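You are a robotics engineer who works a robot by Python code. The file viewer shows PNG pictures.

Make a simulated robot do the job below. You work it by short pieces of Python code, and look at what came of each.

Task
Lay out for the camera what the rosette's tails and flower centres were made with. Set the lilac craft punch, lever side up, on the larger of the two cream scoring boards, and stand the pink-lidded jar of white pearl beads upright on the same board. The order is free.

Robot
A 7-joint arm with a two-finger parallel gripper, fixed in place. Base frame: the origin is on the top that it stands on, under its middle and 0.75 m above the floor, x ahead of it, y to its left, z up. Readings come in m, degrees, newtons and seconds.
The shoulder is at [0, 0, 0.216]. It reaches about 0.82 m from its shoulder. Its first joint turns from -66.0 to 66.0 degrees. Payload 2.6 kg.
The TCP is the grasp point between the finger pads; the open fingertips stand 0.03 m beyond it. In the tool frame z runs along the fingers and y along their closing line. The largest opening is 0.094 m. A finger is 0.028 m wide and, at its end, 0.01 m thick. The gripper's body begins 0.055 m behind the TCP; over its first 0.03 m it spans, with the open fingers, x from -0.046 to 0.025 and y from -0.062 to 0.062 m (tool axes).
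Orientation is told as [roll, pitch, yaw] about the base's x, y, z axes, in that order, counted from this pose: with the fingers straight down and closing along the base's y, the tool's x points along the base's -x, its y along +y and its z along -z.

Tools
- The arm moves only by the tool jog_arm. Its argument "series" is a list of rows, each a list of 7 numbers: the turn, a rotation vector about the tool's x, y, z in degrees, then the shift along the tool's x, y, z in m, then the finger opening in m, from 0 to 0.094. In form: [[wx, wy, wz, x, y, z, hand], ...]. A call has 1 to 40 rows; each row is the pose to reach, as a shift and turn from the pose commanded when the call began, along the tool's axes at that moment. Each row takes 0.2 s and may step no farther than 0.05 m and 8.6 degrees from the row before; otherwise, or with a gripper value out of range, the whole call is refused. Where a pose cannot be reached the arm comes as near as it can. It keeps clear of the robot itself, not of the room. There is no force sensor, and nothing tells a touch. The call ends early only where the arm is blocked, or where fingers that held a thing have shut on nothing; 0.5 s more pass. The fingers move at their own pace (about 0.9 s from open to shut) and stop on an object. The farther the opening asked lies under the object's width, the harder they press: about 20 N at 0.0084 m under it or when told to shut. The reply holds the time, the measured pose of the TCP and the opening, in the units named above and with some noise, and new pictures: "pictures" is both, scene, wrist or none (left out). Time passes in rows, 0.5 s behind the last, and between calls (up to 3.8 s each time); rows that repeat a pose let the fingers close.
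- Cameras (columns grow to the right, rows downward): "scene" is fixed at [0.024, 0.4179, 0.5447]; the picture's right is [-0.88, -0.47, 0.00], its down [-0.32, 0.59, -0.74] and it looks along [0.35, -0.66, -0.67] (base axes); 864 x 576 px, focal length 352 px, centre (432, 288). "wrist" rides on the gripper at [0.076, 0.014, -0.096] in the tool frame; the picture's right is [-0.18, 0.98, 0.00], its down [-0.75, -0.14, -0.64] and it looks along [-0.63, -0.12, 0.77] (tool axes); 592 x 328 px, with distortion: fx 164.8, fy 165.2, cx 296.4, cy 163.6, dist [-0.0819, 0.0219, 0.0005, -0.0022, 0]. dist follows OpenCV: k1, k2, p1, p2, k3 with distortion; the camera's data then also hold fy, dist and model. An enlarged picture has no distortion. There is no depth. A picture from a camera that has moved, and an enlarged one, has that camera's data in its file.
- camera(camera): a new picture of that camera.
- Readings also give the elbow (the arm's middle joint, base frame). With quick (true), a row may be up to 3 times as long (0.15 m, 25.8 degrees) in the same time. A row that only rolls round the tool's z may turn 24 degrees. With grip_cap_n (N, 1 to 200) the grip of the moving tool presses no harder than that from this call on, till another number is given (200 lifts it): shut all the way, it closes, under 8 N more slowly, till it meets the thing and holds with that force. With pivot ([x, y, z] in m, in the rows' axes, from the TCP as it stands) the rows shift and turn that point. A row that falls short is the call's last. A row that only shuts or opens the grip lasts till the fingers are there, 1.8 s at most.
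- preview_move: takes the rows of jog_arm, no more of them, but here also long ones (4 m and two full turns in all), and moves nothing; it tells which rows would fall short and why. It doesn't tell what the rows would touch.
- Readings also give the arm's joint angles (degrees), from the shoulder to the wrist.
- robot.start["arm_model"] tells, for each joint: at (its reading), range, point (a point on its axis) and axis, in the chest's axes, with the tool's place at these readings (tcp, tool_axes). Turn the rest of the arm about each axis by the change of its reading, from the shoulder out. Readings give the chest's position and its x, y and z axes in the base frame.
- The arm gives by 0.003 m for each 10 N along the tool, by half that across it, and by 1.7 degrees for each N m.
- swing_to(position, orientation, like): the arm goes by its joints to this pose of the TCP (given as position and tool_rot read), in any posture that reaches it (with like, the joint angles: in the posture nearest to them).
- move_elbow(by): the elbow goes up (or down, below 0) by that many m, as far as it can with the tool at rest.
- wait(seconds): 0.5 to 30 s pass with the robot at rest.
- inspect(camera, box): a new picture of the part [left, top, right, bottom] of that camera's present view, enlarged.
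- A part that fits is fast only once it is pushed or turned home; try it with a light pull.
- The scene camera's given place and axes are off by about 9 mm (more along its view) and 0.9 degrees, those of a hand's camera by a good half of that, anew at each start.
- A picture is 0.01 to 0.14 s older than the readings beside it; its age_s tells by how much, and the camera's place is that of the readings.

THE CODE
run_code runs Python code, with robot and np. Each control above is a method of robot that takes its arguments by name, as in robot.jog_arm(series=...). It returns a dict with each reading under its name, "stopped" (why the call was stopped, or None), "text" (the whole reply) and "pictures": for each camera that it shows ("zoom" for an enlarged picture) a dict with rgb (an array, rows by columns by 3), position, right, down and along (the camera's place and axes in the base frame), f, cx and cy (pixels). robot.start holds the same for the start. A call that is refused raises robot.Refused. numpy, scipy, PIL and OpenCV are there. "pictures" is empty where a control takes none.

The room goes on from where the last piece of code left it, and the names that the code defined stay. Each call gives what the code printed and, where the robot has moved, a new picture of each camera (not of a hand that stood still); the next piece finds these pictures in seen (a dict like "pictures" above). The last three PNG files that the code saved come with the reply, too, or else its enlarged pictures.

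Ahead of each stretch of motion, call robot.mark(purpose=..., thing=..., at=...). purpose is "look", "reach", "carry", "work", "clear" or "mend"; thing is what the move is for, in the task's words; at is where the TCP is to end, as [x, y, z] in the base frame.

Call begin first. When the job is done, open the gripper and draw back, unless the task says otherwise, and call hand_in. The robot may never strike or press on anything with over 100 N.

Request:
begin()

```text
The code runs in /workdir/runs/start0.
t: 0.0
position: [0.4126, 0.1101, 0.2461]
tool_rot: [0.0, 0.0, 0.1]
opening: 0.094
joint angles: [-15.0, 17.6, -0.1, 87.9, -26.0, 88.7, -11.2]
elbow: [0.1167, 0.0304, 0.5032]
chest position: [0.0001, 0.001, 0.2156]
chest axes: [[1.0, -0.0004, 0.0], [0.0004, 1.0, 0.0], [0.0, 0.0, 1.0]]
at 0 s; pictures: scene, wrist
```

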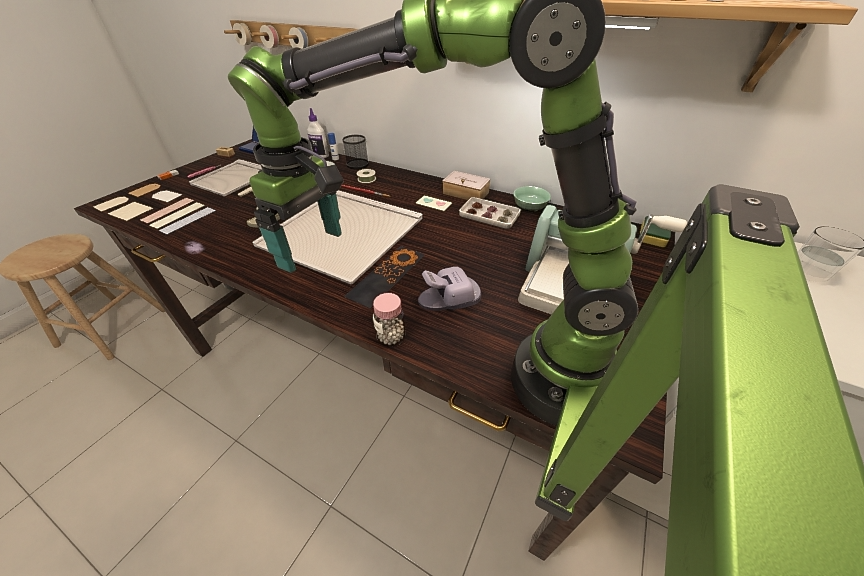

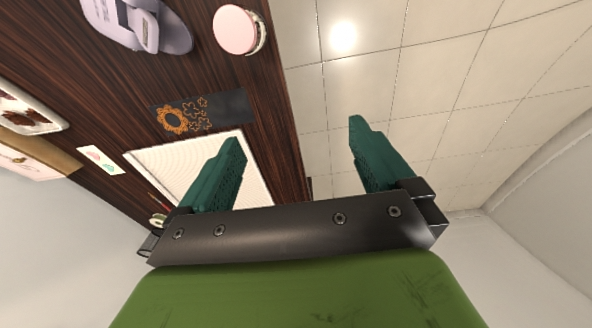

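```python
import numpy as np
from PIL import Image
print(robot.start.keys())
print(robot.start['text'])
print(robot.start['arm_model'])
for k,p in robot.start['pictures'].items():
    print(k,{a:b for a,b in p.items() if a!='rgb'})
z1=robot.inspect(camera='scene',box=[400,245,508,317])
z2=robot.inspect(camera='scene',box=[340,280,448,352])
z3=robot.inspect(camera='scene',box=[160,120,460,320])
print(z1['text'])
```

```text
dict_keys(['stopped', 'text', 't', 'position', 'tool_rot', 'opening', 'joint angles', 'elbow', 'chest position', 'chest axes', 'pictures', 'arm_model'])
t: 0.0
position: [0.4126, 0.1101, 0.2461]
tool_rot: [0.0, 0.0, 0.1]
opening: 0.094
joint angles: [-15.0, 17.6, -0.1, 87.9, -26.0, 88.7, -11.2]
elbow: [0.1167, 0.0304, 0.5032]
chest position: [0.0001, 0.001, 0.2156]
chest axes: [[1.0, -0.0004, 0.0], [0.0004, 1.0, 0.0], [0.0, 0.0, 1.0]]
{'at': [-14.96, 17.6, -0.13, 87.87, -26.02, 88.73, -11.23], 'range': [[-64.0, 64.0], [-84.0, 118.0], [-147.0, 147.0], [2.0, 147.0], [-164.0, 164.0], [-164.0, 164.0], [-172.0, 172.0]], 'point': [[0.0, 0.0, -0.116], [0.0, 0.0, 0.0], [0.0272, 0.0073, 0.0887], [0.1161, 0.031, 0.2871], [0.2157, 0.0573, 0.2874], [0.4121, 0.1093, 0.2312], [0.4122, 0.1093, 0.1662]], 'axis': [[0.0, 0.0, -1.0], [-0.2581, 0.9661, 0.0], [0.2921, 0.078, 0.9532], [-0.256, 0.9667, -0.0007], [0.9317, 0.2465, -0.2666], [0.169, 0.8494, -0.5], [0.0002, 0.0001, -1.0]], 'slides': [False, False, False, False, False, False, False], 'tcp': [0.4122, 0.1093, 0.0312], 'tool_axes': [[-1.0, 0.0004, -0.0002], [0.0004, 1.0, 0.0001], [0.0002, 0.0001, -1.0]]}
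scene {'position': array([0.024 , 0.4179, 0.5447]), 'right': array([-0.8825, -0.4703,  0.    ]), 'down': array([-0.315 ,  0.5909, -0.7427]), 'along': array([ 0.3493, -0.6554, -0.6696]), 'f': 351.8, 'cx': 432.0, 'cy': 288.0, 'age_s': 0.02}
wrist {'position': array([0.3354, 0.1245, 0.3436]), 'right': array([1.856e-01, 9.827e-01, 4.000e-04]), 'down': array([ 0.7537, -0.1426,  0.6415]), 'along': array([ 0.6305, -0.1188, -0.7671]), 'f': 164.8, 'cx': 296.4, 'cy': 163.6, 'fy': 165.2, 'dist': array([-0.0819,  0.0219,  0.0005, -0.0022,  0.    ]), 'model': 'radial', 'age_s': 0.033}
8.00 times; it has an f, cx and cy of its own
at 0 s; pictures: 002_zoom.png, 003_zoom.png, 004_zoom.png
```

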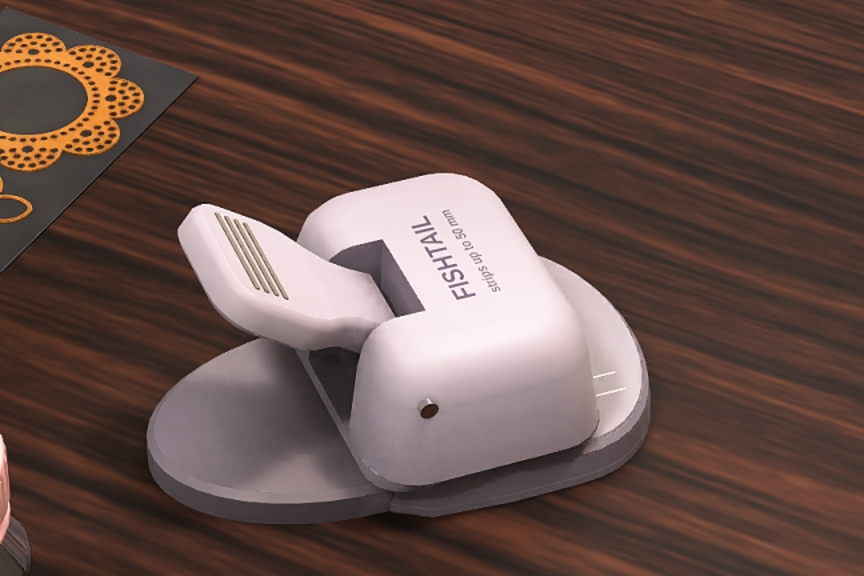

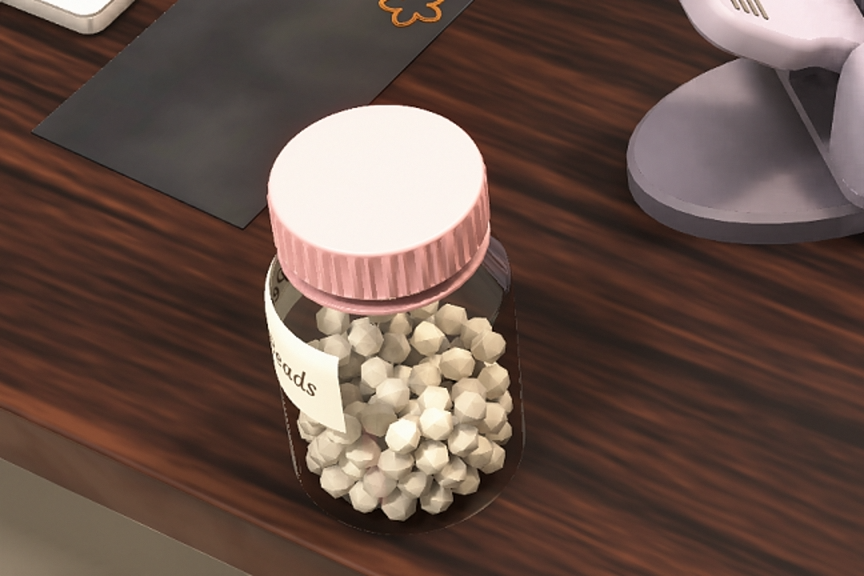

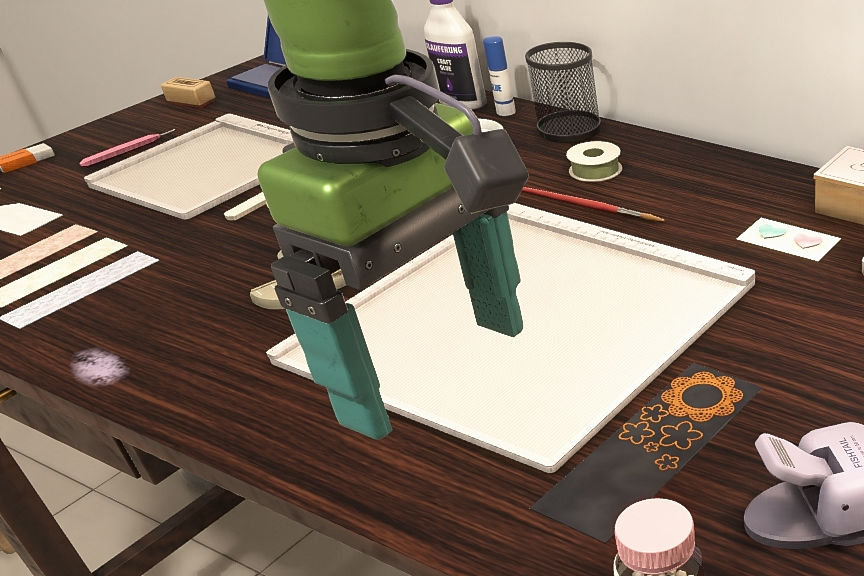

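```python
w1=robot.inspect(camera='wrist',box=[70,0,210,78])
w2=robot.inspect(camera='wrist',box=[180,0,310,72])
w3=robot.inspect(camera='wrist',box=[60,60,330,210])
for z in (z1,z2,z3,w1,w2,w3):
    p=z['pictures']['zoom']; print(p['rgb'].shape,{a:b for a,b in p.items() if a!='rgb'})
```

```text
(576, 864, 3) {'position': array([0.024 , 0.4179, 0.5447]), 'right': array([-0.8825, -0.4703,  0.    ]), 'down': array([-0.315 ,  0.5909, -0.7427]), 'along': array([ 0.3493, -0.6554, -0.6696]), 'f': 2814.4, 'cx': 256.0, 'cy': 344.0, 'age_s': 0.02}
(576, 864, 3) {'position': array([0.024 , 0.4179, 0.5447]), 'right': array([-0.8825, -0.4703,  0.    ]), 'down': array([-0.315 ,  0.5909, -0.7427]), 'along': array([ 0.3493, -0.6554, -0.6696]), 'f': 2814.4, 'cx': 736.0, 'cy': 64.0, 'age_s': 0.02}
(576, 864, 3) {'position': array([0.024 , 0.4179, 0.5447]), 'right': array([-0.8825, -0.4703,  0.    ]), 'down': array([-0.315 ,  0.5909, -0.7427]), 'along': array([ 0.3493, -0.6554, -0.6696]), 'f': 1013.2, 'cx': 783.4, 'cy': 483.8, 'age_s': 0.02}
(328, 592, 3) {'position': array([0.3354, 0.1245, 0.3436]), 'right': array([1.856e-01, 9.827e-01, 4.000e-04]), 'down': array([ 0.7537, -0.1426,  0.6415]), 'along': array([ 0.6305, -0.1188, -0.7671]), 'f': 621.2, 'cx': 918.6, 'cy': 662.9, 'age_s': 0.033}
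(328, 592, 3) {'position': array([0.3354, 0.1245, 0.3436]), 'right': array([1.856e-01, 9.827e-01, 4.000e-04]), 'down': array([ 0.7537, -0.1426,  0.6415]), 'along': array([ 0.6305, -0.1188, -0.7671]), 'f': 655.4, 'cx': 514.8, 'cy': 701.2, 'age_s': 0.033}
(328, 592, 3) {'position': array([0.3354, 0.1245, 0.3436]), 'right': array([1.856e-01, 9.827e-01, 4.000e-04]), 'down': array([ 0.7537, -0.1426,  0.6415]), 'along': array([ 0.6305, -0.1188, -0.7671]), 'f': 340.1, 'cx': 519.7, 'cy': 226.2, 'age_s': 0.033}
at 0 s; pictures: 005_zoom.png, 006_zoom.png, 007_zoom.png
```

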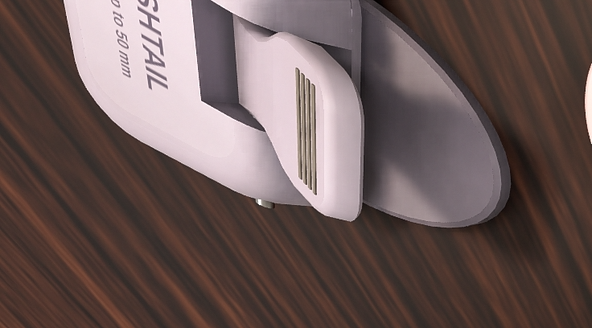

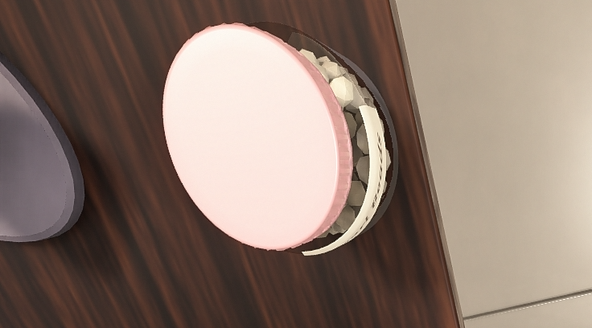

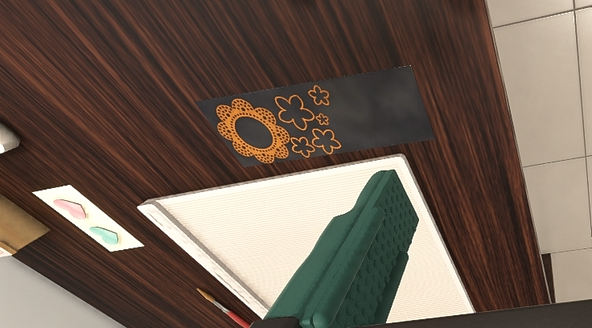

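```python
P=lambda z:z['pictures']['zoom']
def ray(p,u,v):
    d=p['along']+p['right']*(u-p['cx'])/p['f']+p['down']*(v-p['cy'])/p.get('fy',p['f'])
    return np.array(p['position']),d/np.linalg.norm(d)
def onz(p,u,v,z=0):
    o,d=ray(p,u,v); return o+d*(z-o[2])/d[2]
def tri(*obs):
    A=np.zeros((3,3));b=np.zeros(3);rs=[]
    for p,u,v in obs:
        o,d=ray(p,u,v);M=np.eye(3)-np.outer(d,d);A+=M;b+=M@o;rs.append((o,M))
    x=np.linalg.solve(A,b)
    return x.round(4),[round(float(np.linalg.norm(M@(x-o))),4) for o,M in rs]
def proj(p,X):
    d=np.array(X)-p['position'];z=d@p['along']
    return np.array([p['cx']+p['f']*(d@p['right'])/z,p['cy']+p.get('fy',p['f'])*(d@p['down'])/z]).T
np.set_printoptions(precision=4,suppress=True)
print('sheet corners')
for a,b in [((531,509),(435,139)),((760,387),(195,101)),((608,542),(412,66))]:
    print(tri((P(z3),*a),(P(w3),*b)),onz(P(z3),*a),onz(P(w3),*b))
print('board corners')
for a,b in [((552,468),(403,155)),((754,271),(138,207))]:
    print(tri((P(z3),*a),(P(w3),*b)),onz(P(z3),*a,.01),onz(P(w3),*b,.01))
for a in [(268,352),(515,205)]: print(onz(P(z3),*a,.012))
print('small board')
for a in [(85,180),(186,216),(226,115)]: print(onz(P(z3),*a,.01))
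print('lid',tri((P(z2),378,180),(P(w2),251,136)))
print('punch slot corner',tri((P(z1),382,238),(P(w1),202,100)))
print('lever stripe',tri((P(z1),216,213),(P(w1),316,194)),tri((P(z1),256,289),(P(w1),314,84)))
for a in [(147,447),(205,515),(300,523),(430,517),(620,465),(650,410)]: print(onz(P(z1),*a,0))
for a in [(510,190),(470,227),(365,205)]: print(onz(P(w1),*a,0.005))
```

```text
sheet corners
(array([ 0.4817, -0.0033, -0.0124]), [0.0042, 0.0042]) [0.4683 0.0034 0.    ] [0.4796 0.0039 0.    ]
(array([ 0.3983, -0.2371, -0.0161]), [0.0011, 0.0011]) [ 0.3878 -0.2199  0.    ] [ 0.3956 -0.2194  0.    ]
(array([ 0.4043,  0.0005, -0.011 ]), [0.0047, 0.0047]) [0.3941 0.0049 0.    ] [0.405  0.0079 0.    ]
board corners
(array([ 0.4897, -0.0427, -0.0031]), [0.0045, 0.0045]) [ 0.4756 -0.0349  0.01  ] [ 0.4868 -0.0332  0.01  ]
(array([ 0.5048, -0.417 , -0.0151]), [0.0001, 0.0001]) [ 0.4832 -0.3794  0.01  ] [ 0.493  -0.3792  0.01  ]
[ 0.8042 -0.0405  0.012 ]
[ 0.7909 -0.3761  0.012 ]
small board
[ 1.2827 -0.1904  0.01  ]
[ 1.1005 -0.1857  0.01  ]
[ 1.2955 -0.4014  0.01  ]
lid (array([0.3164, 0.0478, 0.0892]), [0.0015, 0.0015])
punch slot corner (array([ 0.2756, -0.1273,  0.0428]), [0.001, 0.001])
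lever stripe (array([ 0.3086, -0.0918,  0.0646]), [0.0011, 0.0011]) (array([ 0.2837, -0.0681,  0.0662]), [0.0009, 0.0009])
[ 0.3148 -0.0633  0.    ]
[ 0.2878 -0.0477  0.    ]
[ 0.2637 -0.0571  0.    ]
[ 0.2337 -0.0757  0.    ]
[ 0.1961 -0.1185  0.    ]
[ 0.1971 -0.1429  0.    ]
[ 0.3178 -0.0526  0.005 ]
[ 0.3264 -0.0781  0.005 ]
[ 0.3107 -0.1183  0.005 ]
at 0 s; pictures: none, as the robot has not moved
```

```python
z4=robot.inspect(camera='scene',box=[240,185,375,275])
z5=robot.inspect(camera='scene',box=[325,235,445,315])
z6=robot.inspect(camera='scene',box=[360,165,480,245])
```

```text
at 0 s; pictures: 008_zoom.png, 009_zoom.png, 010_zoom.png
```

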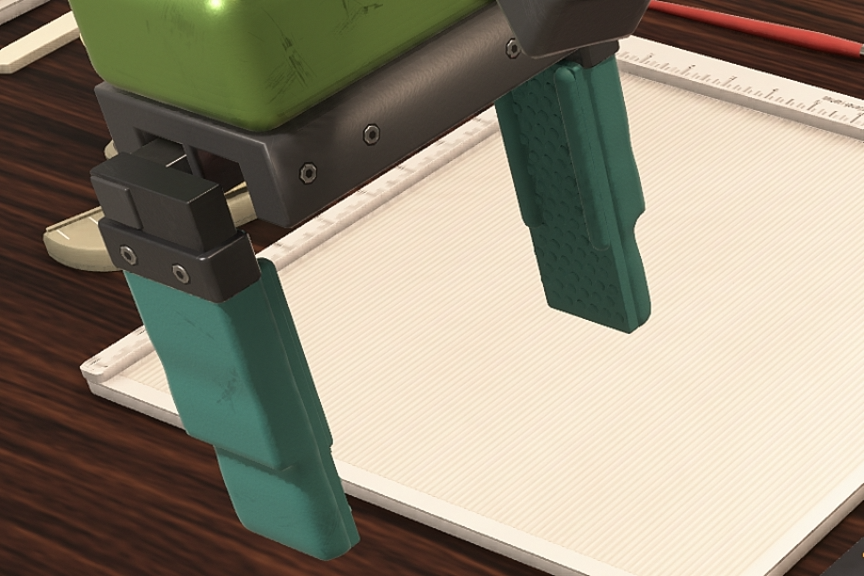

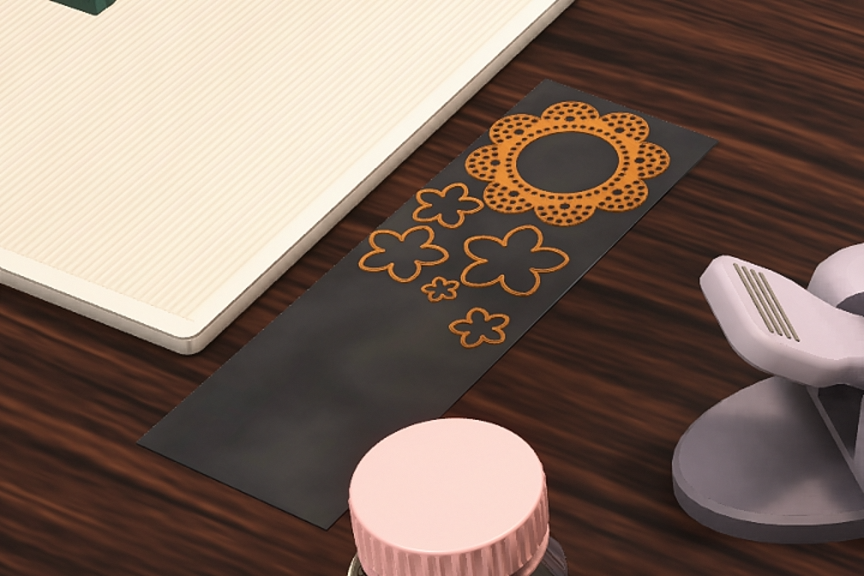

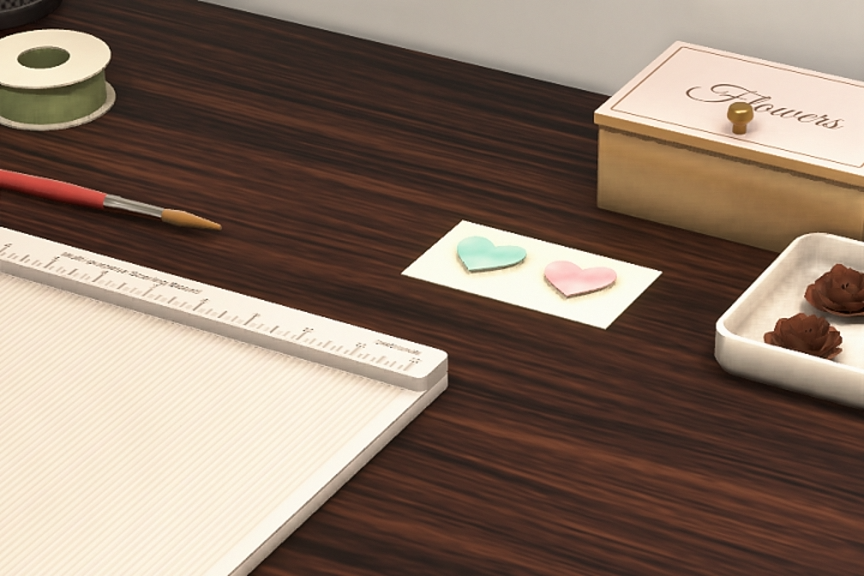

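```python
w4=robot.inspect(camera='wrist',box=[140,80,270,152])
w5=robot.inspect(camera='wrist',box=[65,130,165,185])
w6=robot.inspect(camera='wrist',box=[180,95,420,228])
```

```text
at 0 s; pictures: 011_zoom.png, 012_zoom.png, 013_zoom.png
```

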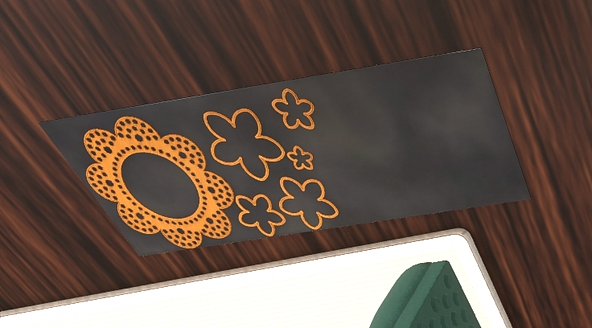

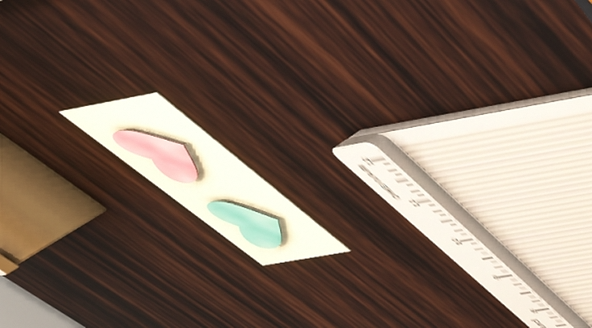

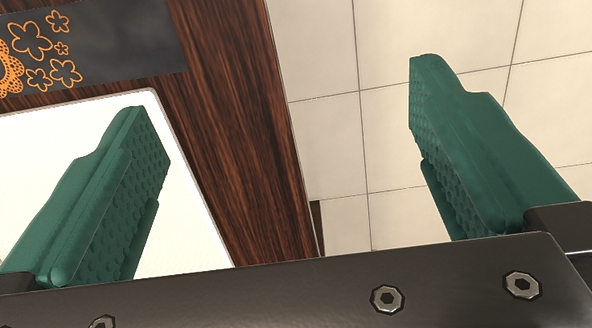

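```python
from scipy.spatial.transform import Rotation as Rot
from scipy.optimize import least_squares
R0=np.diag([-1.,1,-1])
def Rtool(rpy): return Rot.from_euler('xyz',rpy,degrees=True).as_matrix()@R0
tcp0=np.array([0.4123,0.1097,0.2465]); Rt0=Rtool([0,0,0.0])
def corr(p,d):
    # d: shift and turn in the camera's own axes
    B=np.stack([p['right'],p['down'],p['along']],1)
    B2=B@Rot.from_rotvec(d[3:]).as_matrix()
    q=dict(p); q['position']=p['position']+B@d[:3]; q['right'],q['down'],q['along']=B2.T
    return q
pts=[ # (z known or None, [(cam type, picture,u,v)...])
(0.001,[('s',P(z5),718,143),('w',P(w4),41,121)]),
(0.001,[('s',P(z5),545,79),('w',P(w4),139,256)]),
(0.001,[('s',P(z5),136,441),('w',P(w4),529,199)]),
(0.001,[('s',P(z5),327,529),('w',P(w4),481,48)]),
(0.0015,[('s',P(z5),440,289),('w',P(w4),300,158)]),
(0.0005,[('s',P(z6),401,273),('w',P(w5),351,251)]),
(0.0005,[('s',P(z6),464,221),('w',P(w5),263,265)]),
(0.0005,[('s',P(z6),662,272),('w',P(w5),59,111)]),
(0.0005,[('s',P(z6),606,328),('w',P(w5),157,93)]),
(0.0,[('s',P(z6),597,207),('w',P(w5),106,209)]),
(None,[('s',P(z4),308,173),('w',P(w6),522,285)]),
(None,[('s',P(z4),372,133),('w',P(w6),387,299)]),
(None,[('s',P(z1),382,238),('w',P(w1),202,100)]),
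(None,[('s',P(z1),216,213),('w',P(w1),316,194)]),
(None,[('s',P(z1),256,289),('w',P(w1),314,84)]),
]
fing=[('s',P(z4),549,305,-1,-1),('s',P(z4),630,333,1,-1),('w',P(w6),170,160,-1,-1),('w',P(w6),142,107,1,-1),('w',P(w6),410,57,1,1),('w',P(w6),409,125,-1,1)]
def bundle():
    X0=np.array([tri(*[o[1:] for o in ob])[0] for z,ob in pts])
    def res(x):
        D={'s':x[:6],'w':x[6:12]}; hw=x[12]; X=x[13:].reshape(-1,3)
        r=[x[:3]/[.005,.005,.008],x[3:6]/np.radians(.55),x[6:9]/[.003,.003,.004],x[9:12]/np.radians(.33),[(hw-.011)/.003]]
        for (z,ob),Xi in zip(pts,X):
            if z is not None: r.append([(Xi[2]-z)/.0006])
            for c,p,u,v in ob:
                r.append((proj(corr(p,D[c]),Xi)-[u,v])/(p['f']*(.0008 if c=='s' else .004)))
        for c,p,u,v,sx,sy in fing:
            Xi=tcp0+Rt0@[sx*hw,sy*.047,.03]
            r.append((proj(corr(p,D[c]),Xi)-[u,v])/(p['f']*(.002 if c=='s' else .008)))
        return np.concatenate(r)
    s=least_squares(res,np.r_[np.zeros(12),.011,X0.ravel()],x_scale=.01)
    return s
s=bundle(); DS,DW=s.x[:6],s.x[6:12]
print(s.cost,DS[:3],np.degrees(DS[3:]),DW[:3],np.degrees(DW[3:]),s.x[12]); print(s.x[13:].reshape(-1,3)); print(s.fun.round(1))
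S=lambda z:corr(P(z),DS); W=lambda z:corr(P(z),DW)
print('lid',tri((S(z2),378,180),(W(w2),251,136)))
for a in [(147,460),(205,515),(300,523),(430,517),(620,465),(650,420)]: print(onz(S(z1),*a,0))
for a in [(510,190),(470,227),(365,205)]: print(onz(W(w1),*a,0.005))
print('board bottom corner',onz(S(z5),190,355,0),onz(S(z6),447,385,0),onz(S(z4),90,392,0))
```

```text
5.260369685875579 [-0.0042 -0.0005  0.0089] [ 0.0397 -0.6032 -0.0444] [ 0.0022 -0.001   0.0055] [ 0.0579 -0.0741  0.0273] 0.013246769303122963
[[ 0.3965 -0.212   0.001 ]
 [ 0.4715 -0.2165  0.001 ]
 [ 0.4799  0.0071  0.001 ]
 [ 0.4051  0.0105  0.001 ]
 [ 0.4374 -0.0979  0.0015]
 [ 0.5549 -0.4356  0.0005]
 [ 0.5543 -0.4901  0.0005]
 [ 0.455  -0.4895  0.0005]
 [ 0.4549 -0.4353  0.0005]
 [ 0.5077 -0.5309  0.    ]
 [ 0.3882  0.1489  0.3092]
 [ 0.388   0.1311  0.3095]
 [ 0.2816 -0.1113  0.054 ]
 [ 0.313  -0.0769  0.0755]
 [ 0.2893 -0.0552  0.0758]]
[-0.8 -0.1  1.1  0.1 -1.1 -0.1  0.7 -0.3  1.4  0.2 -0.2  0.1  0.7 -0.1
 -0.3 -0.  -0.3 -0.2  0.   0.1 -0.1  0.3 -0.1 -0.   0.2 -0.1  0.5  0.1
 -0.1 -0.2 -0.1 -0.1 -0.3  0.1  0.3 -0.   0.4  0.3 -0.  -0.1  0.1 -0.2
  0.2 -0.  -0.2  0.  -0.2 -0.1  0.   0.   0.1 -0.   0.1 -0.1 -0.2  0.
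 -0.3 -0.1  0.1  0.3 -0.   0.4  0.1 -0.1 -0.2 -0.  -0.1  0.1  0.2  0.
  0.1 -0.1  0.2 -0.2  0.1 -0.   0.1 -0.1  0.   0.1 -0.2  0.2 -0.1  0.
  0.2 -0.3 -0.   0.4  0.2  0.6 -0.8 -0.5  0.5 -0.5 -0.2]
lid (array([0.321 , 0.0544, 0.0958]), [0.0005, 0.0005])
[ 0.3237 -0.0548  0.    ]
[ 0.2994 -0.044   0.    ]
[ 0.2755 -0.0533  0.    ]
[ 0.2459 -0.0718  0.    ]
[ 0.2089 -0.1141  0.    ]
[ 0.2085 -0.1345  0.    ]
[ 0.3205 -0.0485  0.005 ]
[ 0.329  -0.0737  0.005 ]
[ 0.3135 -0.1134  0.005 ]
board bottom corner [ 0.4913 -0.0336  0.    ] [ 0.4915 -0.3649  0.    ] [ 0.8155 -0.0336  0.    ]
at 0 s; pictures: none, as the robot has not moved
```

```python
import cv2
a=onz(S(z1),382,238,.054); b=onz(S(z1),426,312,.054); print(a,b,np.linalg.norm(a-b),np.degrees(np.arctan2(*(a-b)[1::-1])))
# base step line
c1=onz(S(z1),297,352,.009); c2=onz(S(z1),349,447,.009); print(c1,c2,np.degrees(np.arctan2(*(c1-c2)[1::-1])))
c1=onz(W(w1),202,100,.054); c2=onz(W(w1),193,0,.054); print(c1,c2,np.degrees(np.arctan2(*(c1-c2)[1::-1])))
ang=np.radians(-42.5); e=np.array([np.cos(ang),np.sin(ang),0]); l=np.array([-np.sin(ang),np.cos(ang),0]) # l: toward lever end
m=(a+b)/2; m[2]=0
def loc(X): return np.array([(X-m)@l,(X-m)@e,X[2]])
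print('mid',m,'stripe',loc(s.x[13:].reshape(-1,3)[-1]),loc(s.x[13:].reshape(-1,3)[-2]))
def rpin(x):
    return np.r_[proj(S(z1),m+l*x[0]-e*x[1]+[0,0,x[2]])-[430,409],(proj(W(w1),m+l*x[0]+e*x[1]+[0,0,x[2]])-[265,207])*2]
r=least_squares(rpin,[0,.035,.03]); print('pin',r.x,r.fun)
for nm,uv,z in [('tail',(147,440),.008),('side',(430,517),0),('side',(520,497),0),('side',(600,475),0),('front',(648,385),.011),('body low',(395,488),.011),('body low',(500,466),.013),('body low',(580,445),.014),('body low',(597,425),.014),('back low',(349,447),.01)]:
    print(nm,loc(onz(S(z1),*uv,z)))
def draw(p,polys,name,sc=1):
    im=np.ascontiguousarray(p['rgb']).copy()
    if sc!=1: im=cv2.resize(im,None,fx=sc,fy=sc,interpolation=cv2.INTER_CUBIC)
    for pl,col in polys:
        uv=np.array([proj(p,X) for X in pl])*sc
        cv2.polylines(im,[np.round(uv).astype(np.int32)],True,col,1,cv2.LINE_AA)
    Image.fromarray(im).save(name)
def rect(l0,l1,w,z): return [m+l*i+e*j+[0,0,z] for i,j in [(l0,-w),(l1,-w),(l1,w),(l0,w)]]
def circ(c,r,z): return [np.array([c[0]+r*np.cos(t),c[1]+r*np.sin(t),z]) for t in np.linspace(0,2*np.pi,60)]
pp=[(rect(-.03,.025,.036,.013),(255,0,0)),(rect(-.025,.02,.03,.054),(0,255,0))]
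draw(S(z1),pp,'a.png'); draw(W(w1),pp,'b.png',1.5)
jc=[.321,.0544]
draw(S(z2),[(circ(jc,.025,.0958),(255,0,0)),(circ(jc,.025,.080),(255,0,0)),(circ(jc,.029,.0),(0,255,0)),(circ(jc,.029,.06),(0,255,0))],'c.png')
# board thickness
o,d=ray(S(z5),190,338); B=onz(S(z5),190,355,0); t=np.linalg.norm((B-o)[:2])/np.linalg.norm(d[:2]); print('board top',o+d*t)
```

```text
[ 0.2816 -0.1115  0.054 ] [ 0.258  -0.0899  0.054 ] 0.031942345781441187 -42.335967272059044
[ 0.3035 -0.1043  0.009 ] [ 0.2732 -0.0772  0.009 ] -41.88794688194133
[ 0.2816 -0.1112  0.054 ] [ 0.2612 -0.0926  0.054 ] -42.47922124104162
mid [ 0.2698 -0.1007  0.    ] stripe [ 0.0467 -0.0163  0.0758] [0.0468 0.0158 0.0755]
pin [0.0111 0.044  0.0461] [-5.2973  4.7118 -3.3819 -0.6309]
tail [0.0701 0.0083 0.008 ]
side [ 0.0052 -0.0372  0.    ]
side [-0.0205 -0.0382  0.    ]
side [-0.0443 -0.0376  0.    ]
front [-0.0659 -0.0196  0.011 ]
body low [ 0.0143 -0.034   0.011 ]
body low [-0.0143 -0.0374  0.013 ]
body low [-0.0371 -0.038   0.014 ]
body low [-0.0446 -0.0324  0.014 ]
back low [ 0.02   -0.0144  0.01  ]
board top [ 0.4906 -0.0344  0.007 ]
at 0 s; pictures: a.png, b.png, c.png
```

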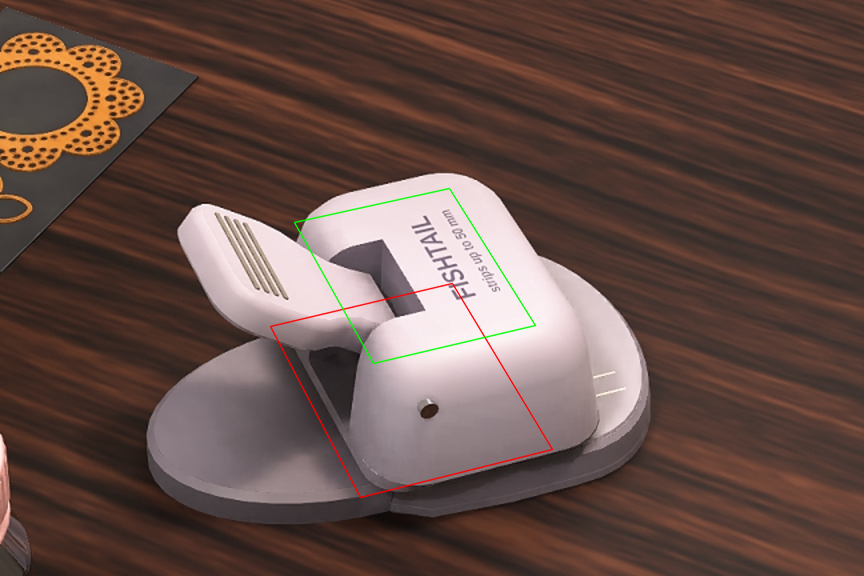

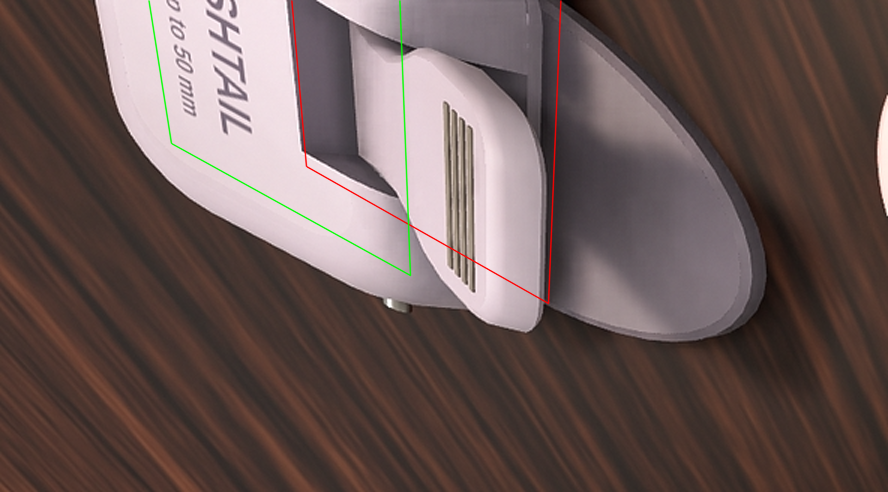

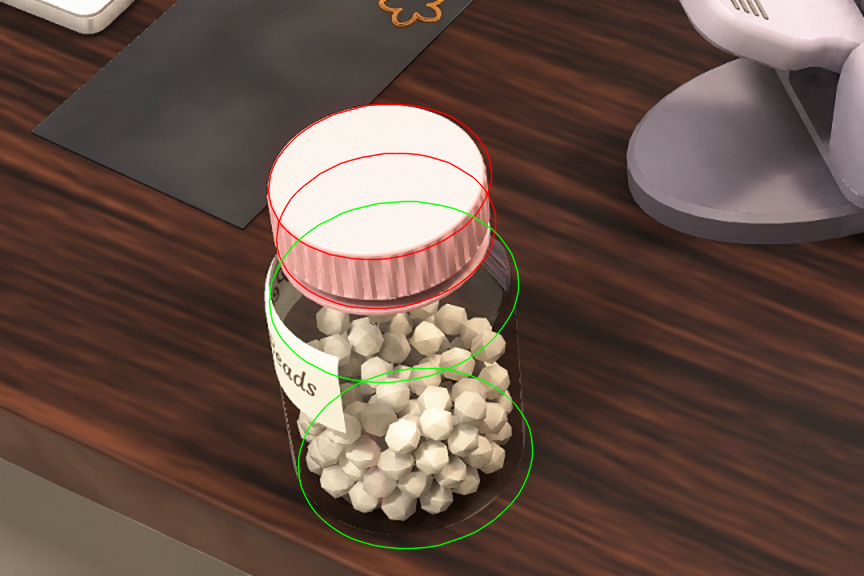

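```python
from scipy.interpolate import CubicSpline, PchipInterpolator
cmd={'p':tcp0.copy(),'rpy':np.array([0,0,0.]),'g':.094}
def row(p,rpy,g):
    Rc=Rtool(cmd['rpy'])
    return [*np.degrees(Rot.from_matrix(Rc.T@Rtool(rpy)).as_rotvec()),*(Rc.T@(np.array(p)-cmd['p'])),g]
T=-20
pg=m-l*.010; print(pg)
plan=[([.321,.0545,.145],[0,T,0]),([.321,.0545,.057],[0,T,0]),([.321,.0545,.12],[0,T,0]),([.6,-.1,.12],[0,T,0]),([.6,-.1,.064],[0,T,0]),([.57,-.1,.17],[0,T,0]),
([pg[0],pg[1],.14],[0,T,47.6]),([pg[0],pg[1],.046],[0,T,47.6]),([pg[0],pg[1],.11],[0,T,47.6]),([.595,-.245,.11],[0,T,0]),([.595,-.245,.053],[0,T,0]),([.55,-.245,.2],[0,T,0])]
print(robot.preview_move(series=[[float(v) for v in row(p,r,.094)] for p,r in plan])['text'])
z7=robot.inspect(camera='scene',box=[440,185,635,315])
sc0=corr(robot.start['pictures']['scene'],DS)
print(onz(sc0,519,303,0),onz(sc0,527,270,0))
```

```text
[ 0.263  -0.1081  0.    ]
every row is in reach
[ 0.1293 -0.1571  0.    ] [ 0.1483 -0.2763  0.    ]
at 0 s; pictures: scene, wrist, 015_zoom.png
```

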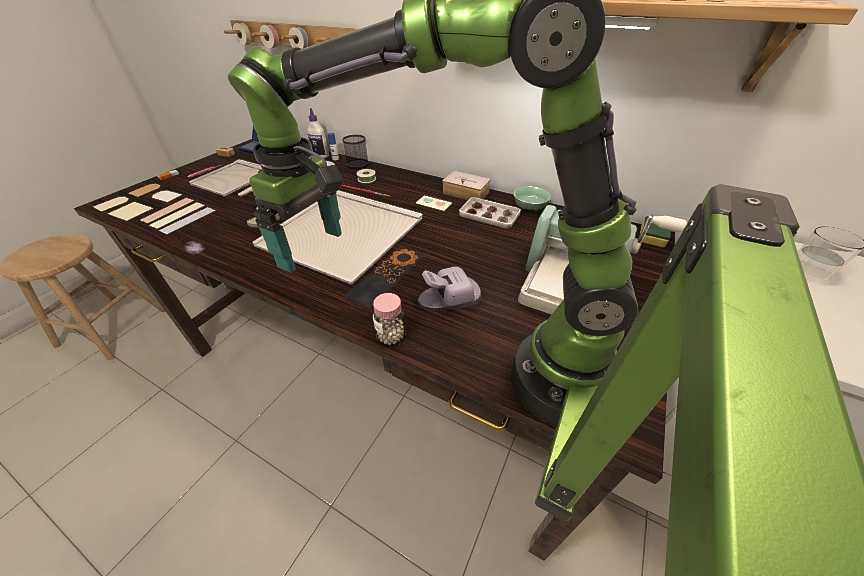

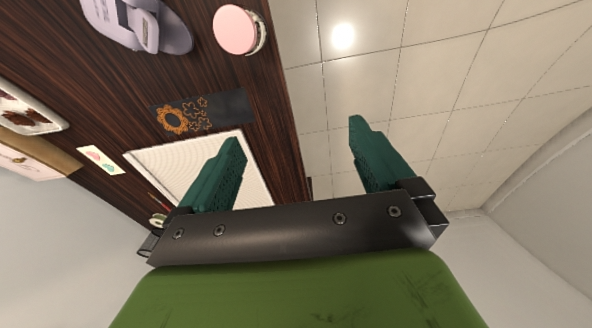

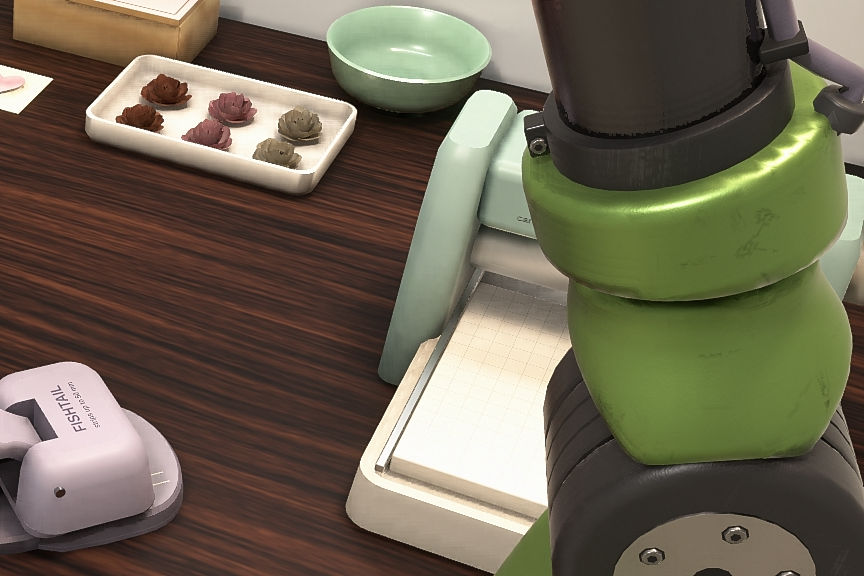

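```python
from scipy.interpolate import BSpline
def path(ctrl,rpy1=None,g=None,vmax=.035,wmax=6,rot=(0,1),n=None):
    C=np.array([cmd['p']]+[np.array(c,float) for c in ctrl]); k=min(3,len(C)-1)
    kn=np.r_[np.zeros(k),np.linspace(0,1,len(C)-k+1),np.ones(k)]
    Q=BSpline(kn,C,k)(np.linspace(0,1,800)); sl=np.r_[0,np.cumsum(np.linalg.norm(np.diff(Q,axis=0),axis=1))]
    r0=cmd['rpy']; r1=r0 if rpy1 is None else np.array(rpy1,float); g=cmd['g'] if g is None else g
    for N in range(n or 3,41):
        t=np.arange(0,N+1)/N; u=(1-np.cos(np.pi*t))/2
        Ps=np.stack([np.interp(u*sl[-1],sl,Q[:,i]) for i in range(3)],1)
        w=np.clip((u-rot[0])/(rot[1]-rot[0]),0,1); w=.5*w+.5*(3*w**2-2*w**3)
        Rs=r0+np.outer(w,r1-r0)
        if np.linalg.norm(np.diff(Ps,axis=0),axis=1).max()<=vmax and np.linalg.norm(np.diff(Rs,axis=0),axis=1).max()<=wmax: break
    return [(p,r,g) for p,r in zip(Ps[1:],Rs[1:])]
def go(ps,**kw):
    r=robot.jog_arm(series=[[float(v) for v in row(*q)] for q in ps],**kw)
    cmd.update(p=np.array(ps[-1][0]),rpy=np.array(ps[-1][1]),g=ps[-1][2])
    print(len(ps),'rows; aim',cmd); print(r['text']); return r
jg=np.array([.321,.0545,.057])
robot.mark(purpose='reach',thing='pink-lidded jar of white pearl beads',at=jg.tolist())
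r=go(path([[.321,.0545,.2],[.321,.0545,.145]],[0,T,0],vmax=.03))
w7=robot.inspect(camera='wrist',box=[170,50,420,190])
draw(W(w7),[(circ(jc,.0245,.0958),(255,0,0)),(circ(jc,.028,.0),(0,255,0)),(circ(jc,.028,.06),(0,255,0))],'a.png',1.5)
```

```text
8 rows; aim {'p': array([0.321 , 0.0545, 0.145 ]), 'rpy': array([  0., -20.,   0.]), 'g': 0.094}
t: 2.1
position: [0.3209, 0.0544, 0.1453]
tool_rot: [0.0, -19.9, 0.0]
opening: 0.094
joint angles: [-13.1, -2.2, -0.9, 136.0, -17.3, 31.3, 11.7]
elbow: [0.0153, 0.0063, 0.5246]
joints allow a turn about the tool's z of: [160.0, -180.0]
chest position: [0.0001, 0.001, 0.2156]
chest axes: [[1.0, 0.0, 0.0], [0.0, 1.0, 0.0], [0.0, 0.0, 1.0]]
at 2 s; pictures: scene, wrist, a.png
```

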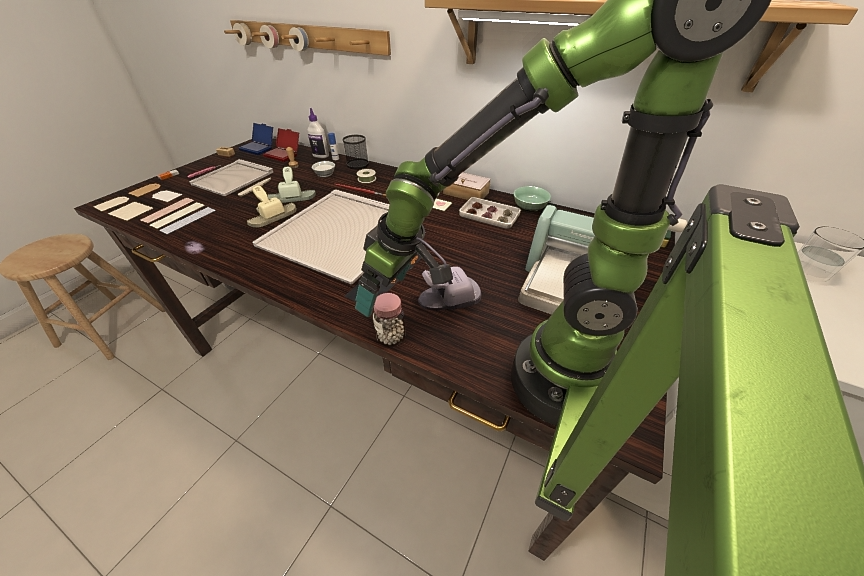

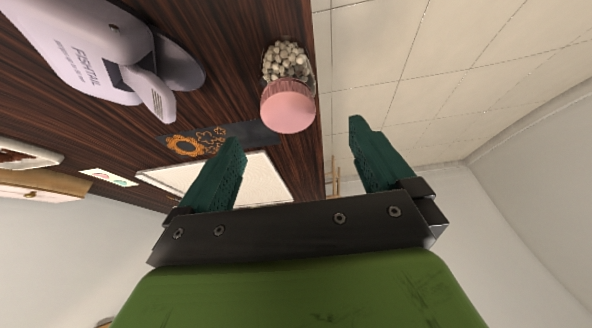

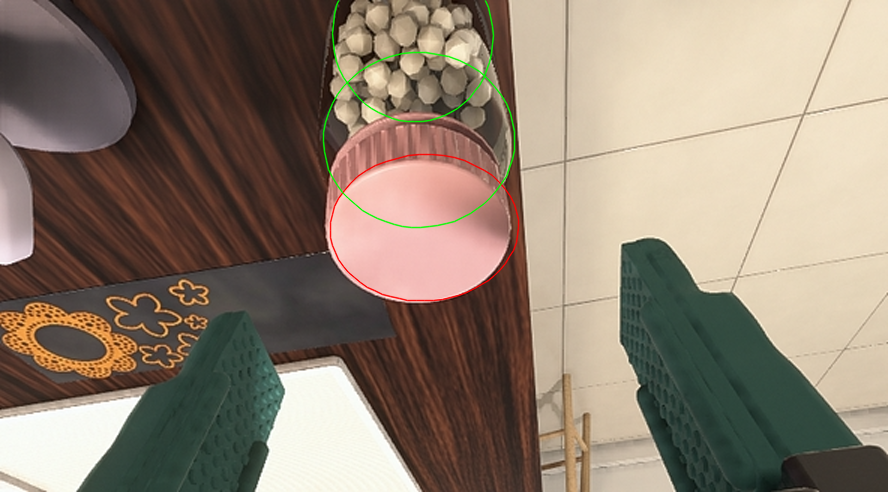

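```python
z8=robot.inspect(camera='scene',box=[180,130,390,270])
w8=robot.inspect(camera='wrist',box=[0,0,230,128])
w9=robot.inspect(camera='wrist',box=[70,10,210,88])
```

```text
at 2 s; pictures: 020_zoom.png, 021_zoom.png, 022_zoom.png
```

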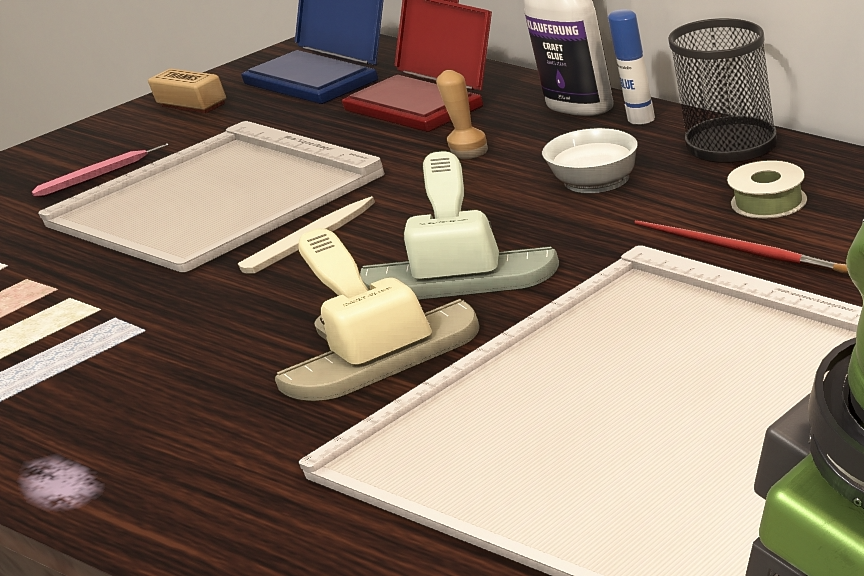

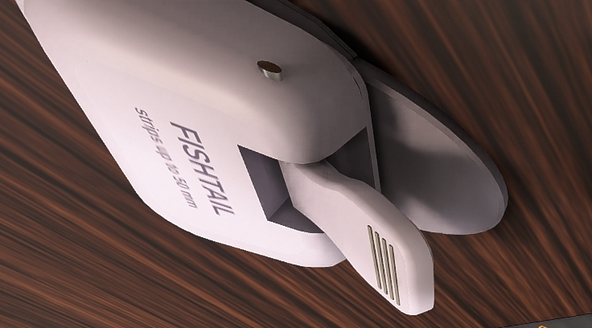

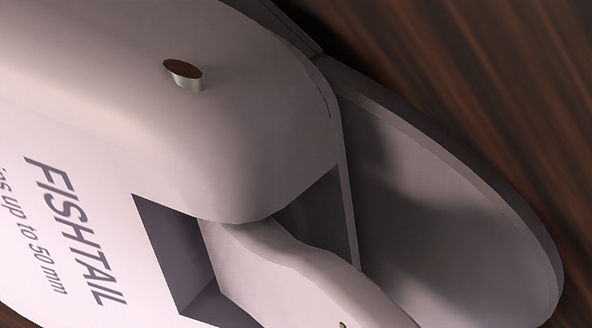

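```python
for nm,ob in [('pin',[(S(z1),430,409),(W(w9),182,68)]),('slot near',[(S(z1),426,312),(W(w9),132,194)]),('slot far',[(S(z1),382,238),(W(w9),180,314),(W(w1),202,100)]),('stripe',[(S(z1),216,213),(W(w8),399,305),(W(w1),316,194)])]:
    X,er=tri(*ob); print(nm,X,er,loc(X))
jg=np.array([.3213,.054,.057])
robot.mark(purpose='reach',thing='pink-lidded jar of white pearl beads',at=jg.tolist())
ps=path([jg],vmax=.025)
r=go(ps+[(jg,cmd['rpy'],.042)])
z9=robot.inspect(camera='scene',box=[320,260,455,350])
```

```text
pin [ 0.2472 -0.0715  0.0396] [0.0002, 0.0002] [ 0.0063 -0.0364  0.0396]
slot near [ 0.2598 -0.0944  0.0508] [0.0007, 0.0007] [-0.0021 -0.0116  0.0508]
slot far [ 0.2815 -0.111   0.0545] [0.0002, 0.0004, 0.0003] [0.0003 0.0156 0.0545]
stripe [ 0.3129 -0.0765  0.0763] [0.0004, 0.0006, 0.0003] [0.047  0.0154 0.0763]
7 rows; aim {'p': array([0.3213, 0.054 , 0.057 ]), 'rpy': array([  0., -20.,   0.]), 'g': 0.042}
t: 4.7
position: [0.3202, 0.0532, 0.0588]
tool_rot: [0.0, -19.9, 0.0]
opening: 0.0575
joint angles: [-18.2, 13.0, -6.6, 140.9, -23.7, 8.2, 31.0]
elbow: [0.094, 0.0261, 0.5108]
joints allow a turn about the tool's z of: [220.0, -240.0]
chest position: [0.0001, 0.001, 0.2156]
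chest axes: [[1.0, 0.0, 0.0], [0.0, 1.0, 0.0], [0.0, 0.0, 1.0]]
at 5 s; pictures: scene, wrist, 024_zoom.png
```

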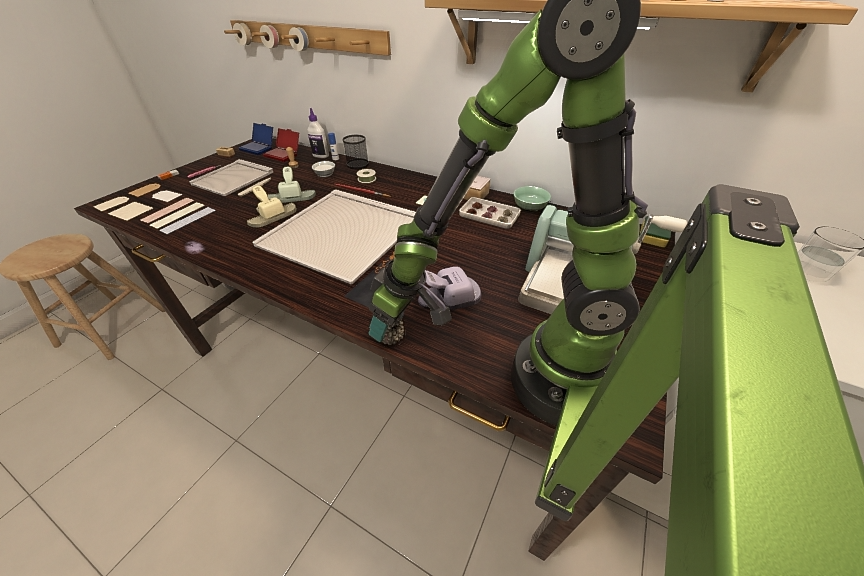

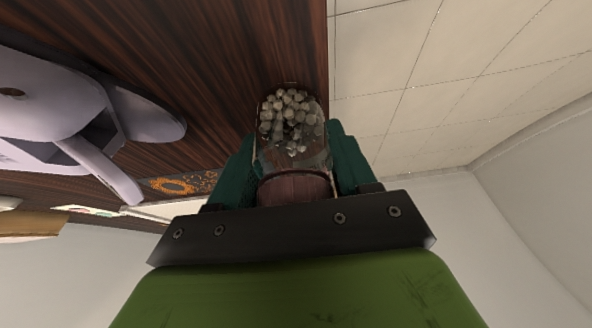

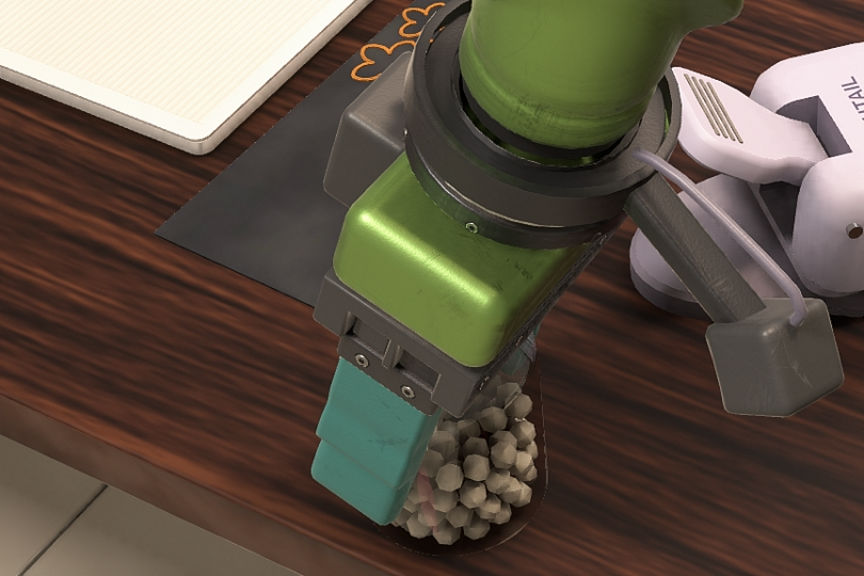

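```python
jp=np.array([.60,-.10,.0652])
ps=path([[*jg[:2],.10],[.335,.046,.135],[.59,-.094,.135],[.6,-.1,.10],[.6,-.1,.069]],vmax=.04)
ps+=[(jp+[0,0,.001],cmd['rpy'],cmd['g']),(jp,cmd['rpy'],cmd['g'])]
ps=path([[*jg[:2],.10],[.335,.046,.135],[.59,-.094,.135],[.6,-.1,.10],jp],vmax=.035)
pv=robot.preview_move(series=[[float(v) for v in row(*q)] for q in ps])['text']; print(pv)
if pv.startswith('every row'):
    robot.mark(purpose='carry',thing='pink-lidded jar of white pearl beads',at=jp.tolist())
    r=go(ps)
    z10=robot.inspect(camera='scene',box=[265,190,385,270])
    draw(S(z10),[(circ(jp+[.001,0,0],.028,.007),(0,255,0))],'a.png')
```

```text
every row is in reach
18 rows; aim {'p': array([ 0.6   , -0.1   ,  0.0652]), 'rpy': array([  0., -20.,   0.]), 'g': 0.042}
t: 8.5
position: [0.6003, -0.1009, 0.0664]
tool_rot: [0.0, -19.9, 0.0]
opening: 0.0578
joint angles: [11.8, 51.4, 1.8, 69.0, -8.5, 46.5, -25.4]
elbow: [0.2521, -0.0541, 0.3876]
joints allow a turn about the tool's z of: [240.0, -170.0]
chest position: [0.0001, 0.001, 0.2156]
chest axes: [[1.0, 0.0, 0.0], [0.0, 1.0, 0.0], [0.0, 0.0, 1.0]]
at 9 s; pictures: scene, wrist, a.png
```

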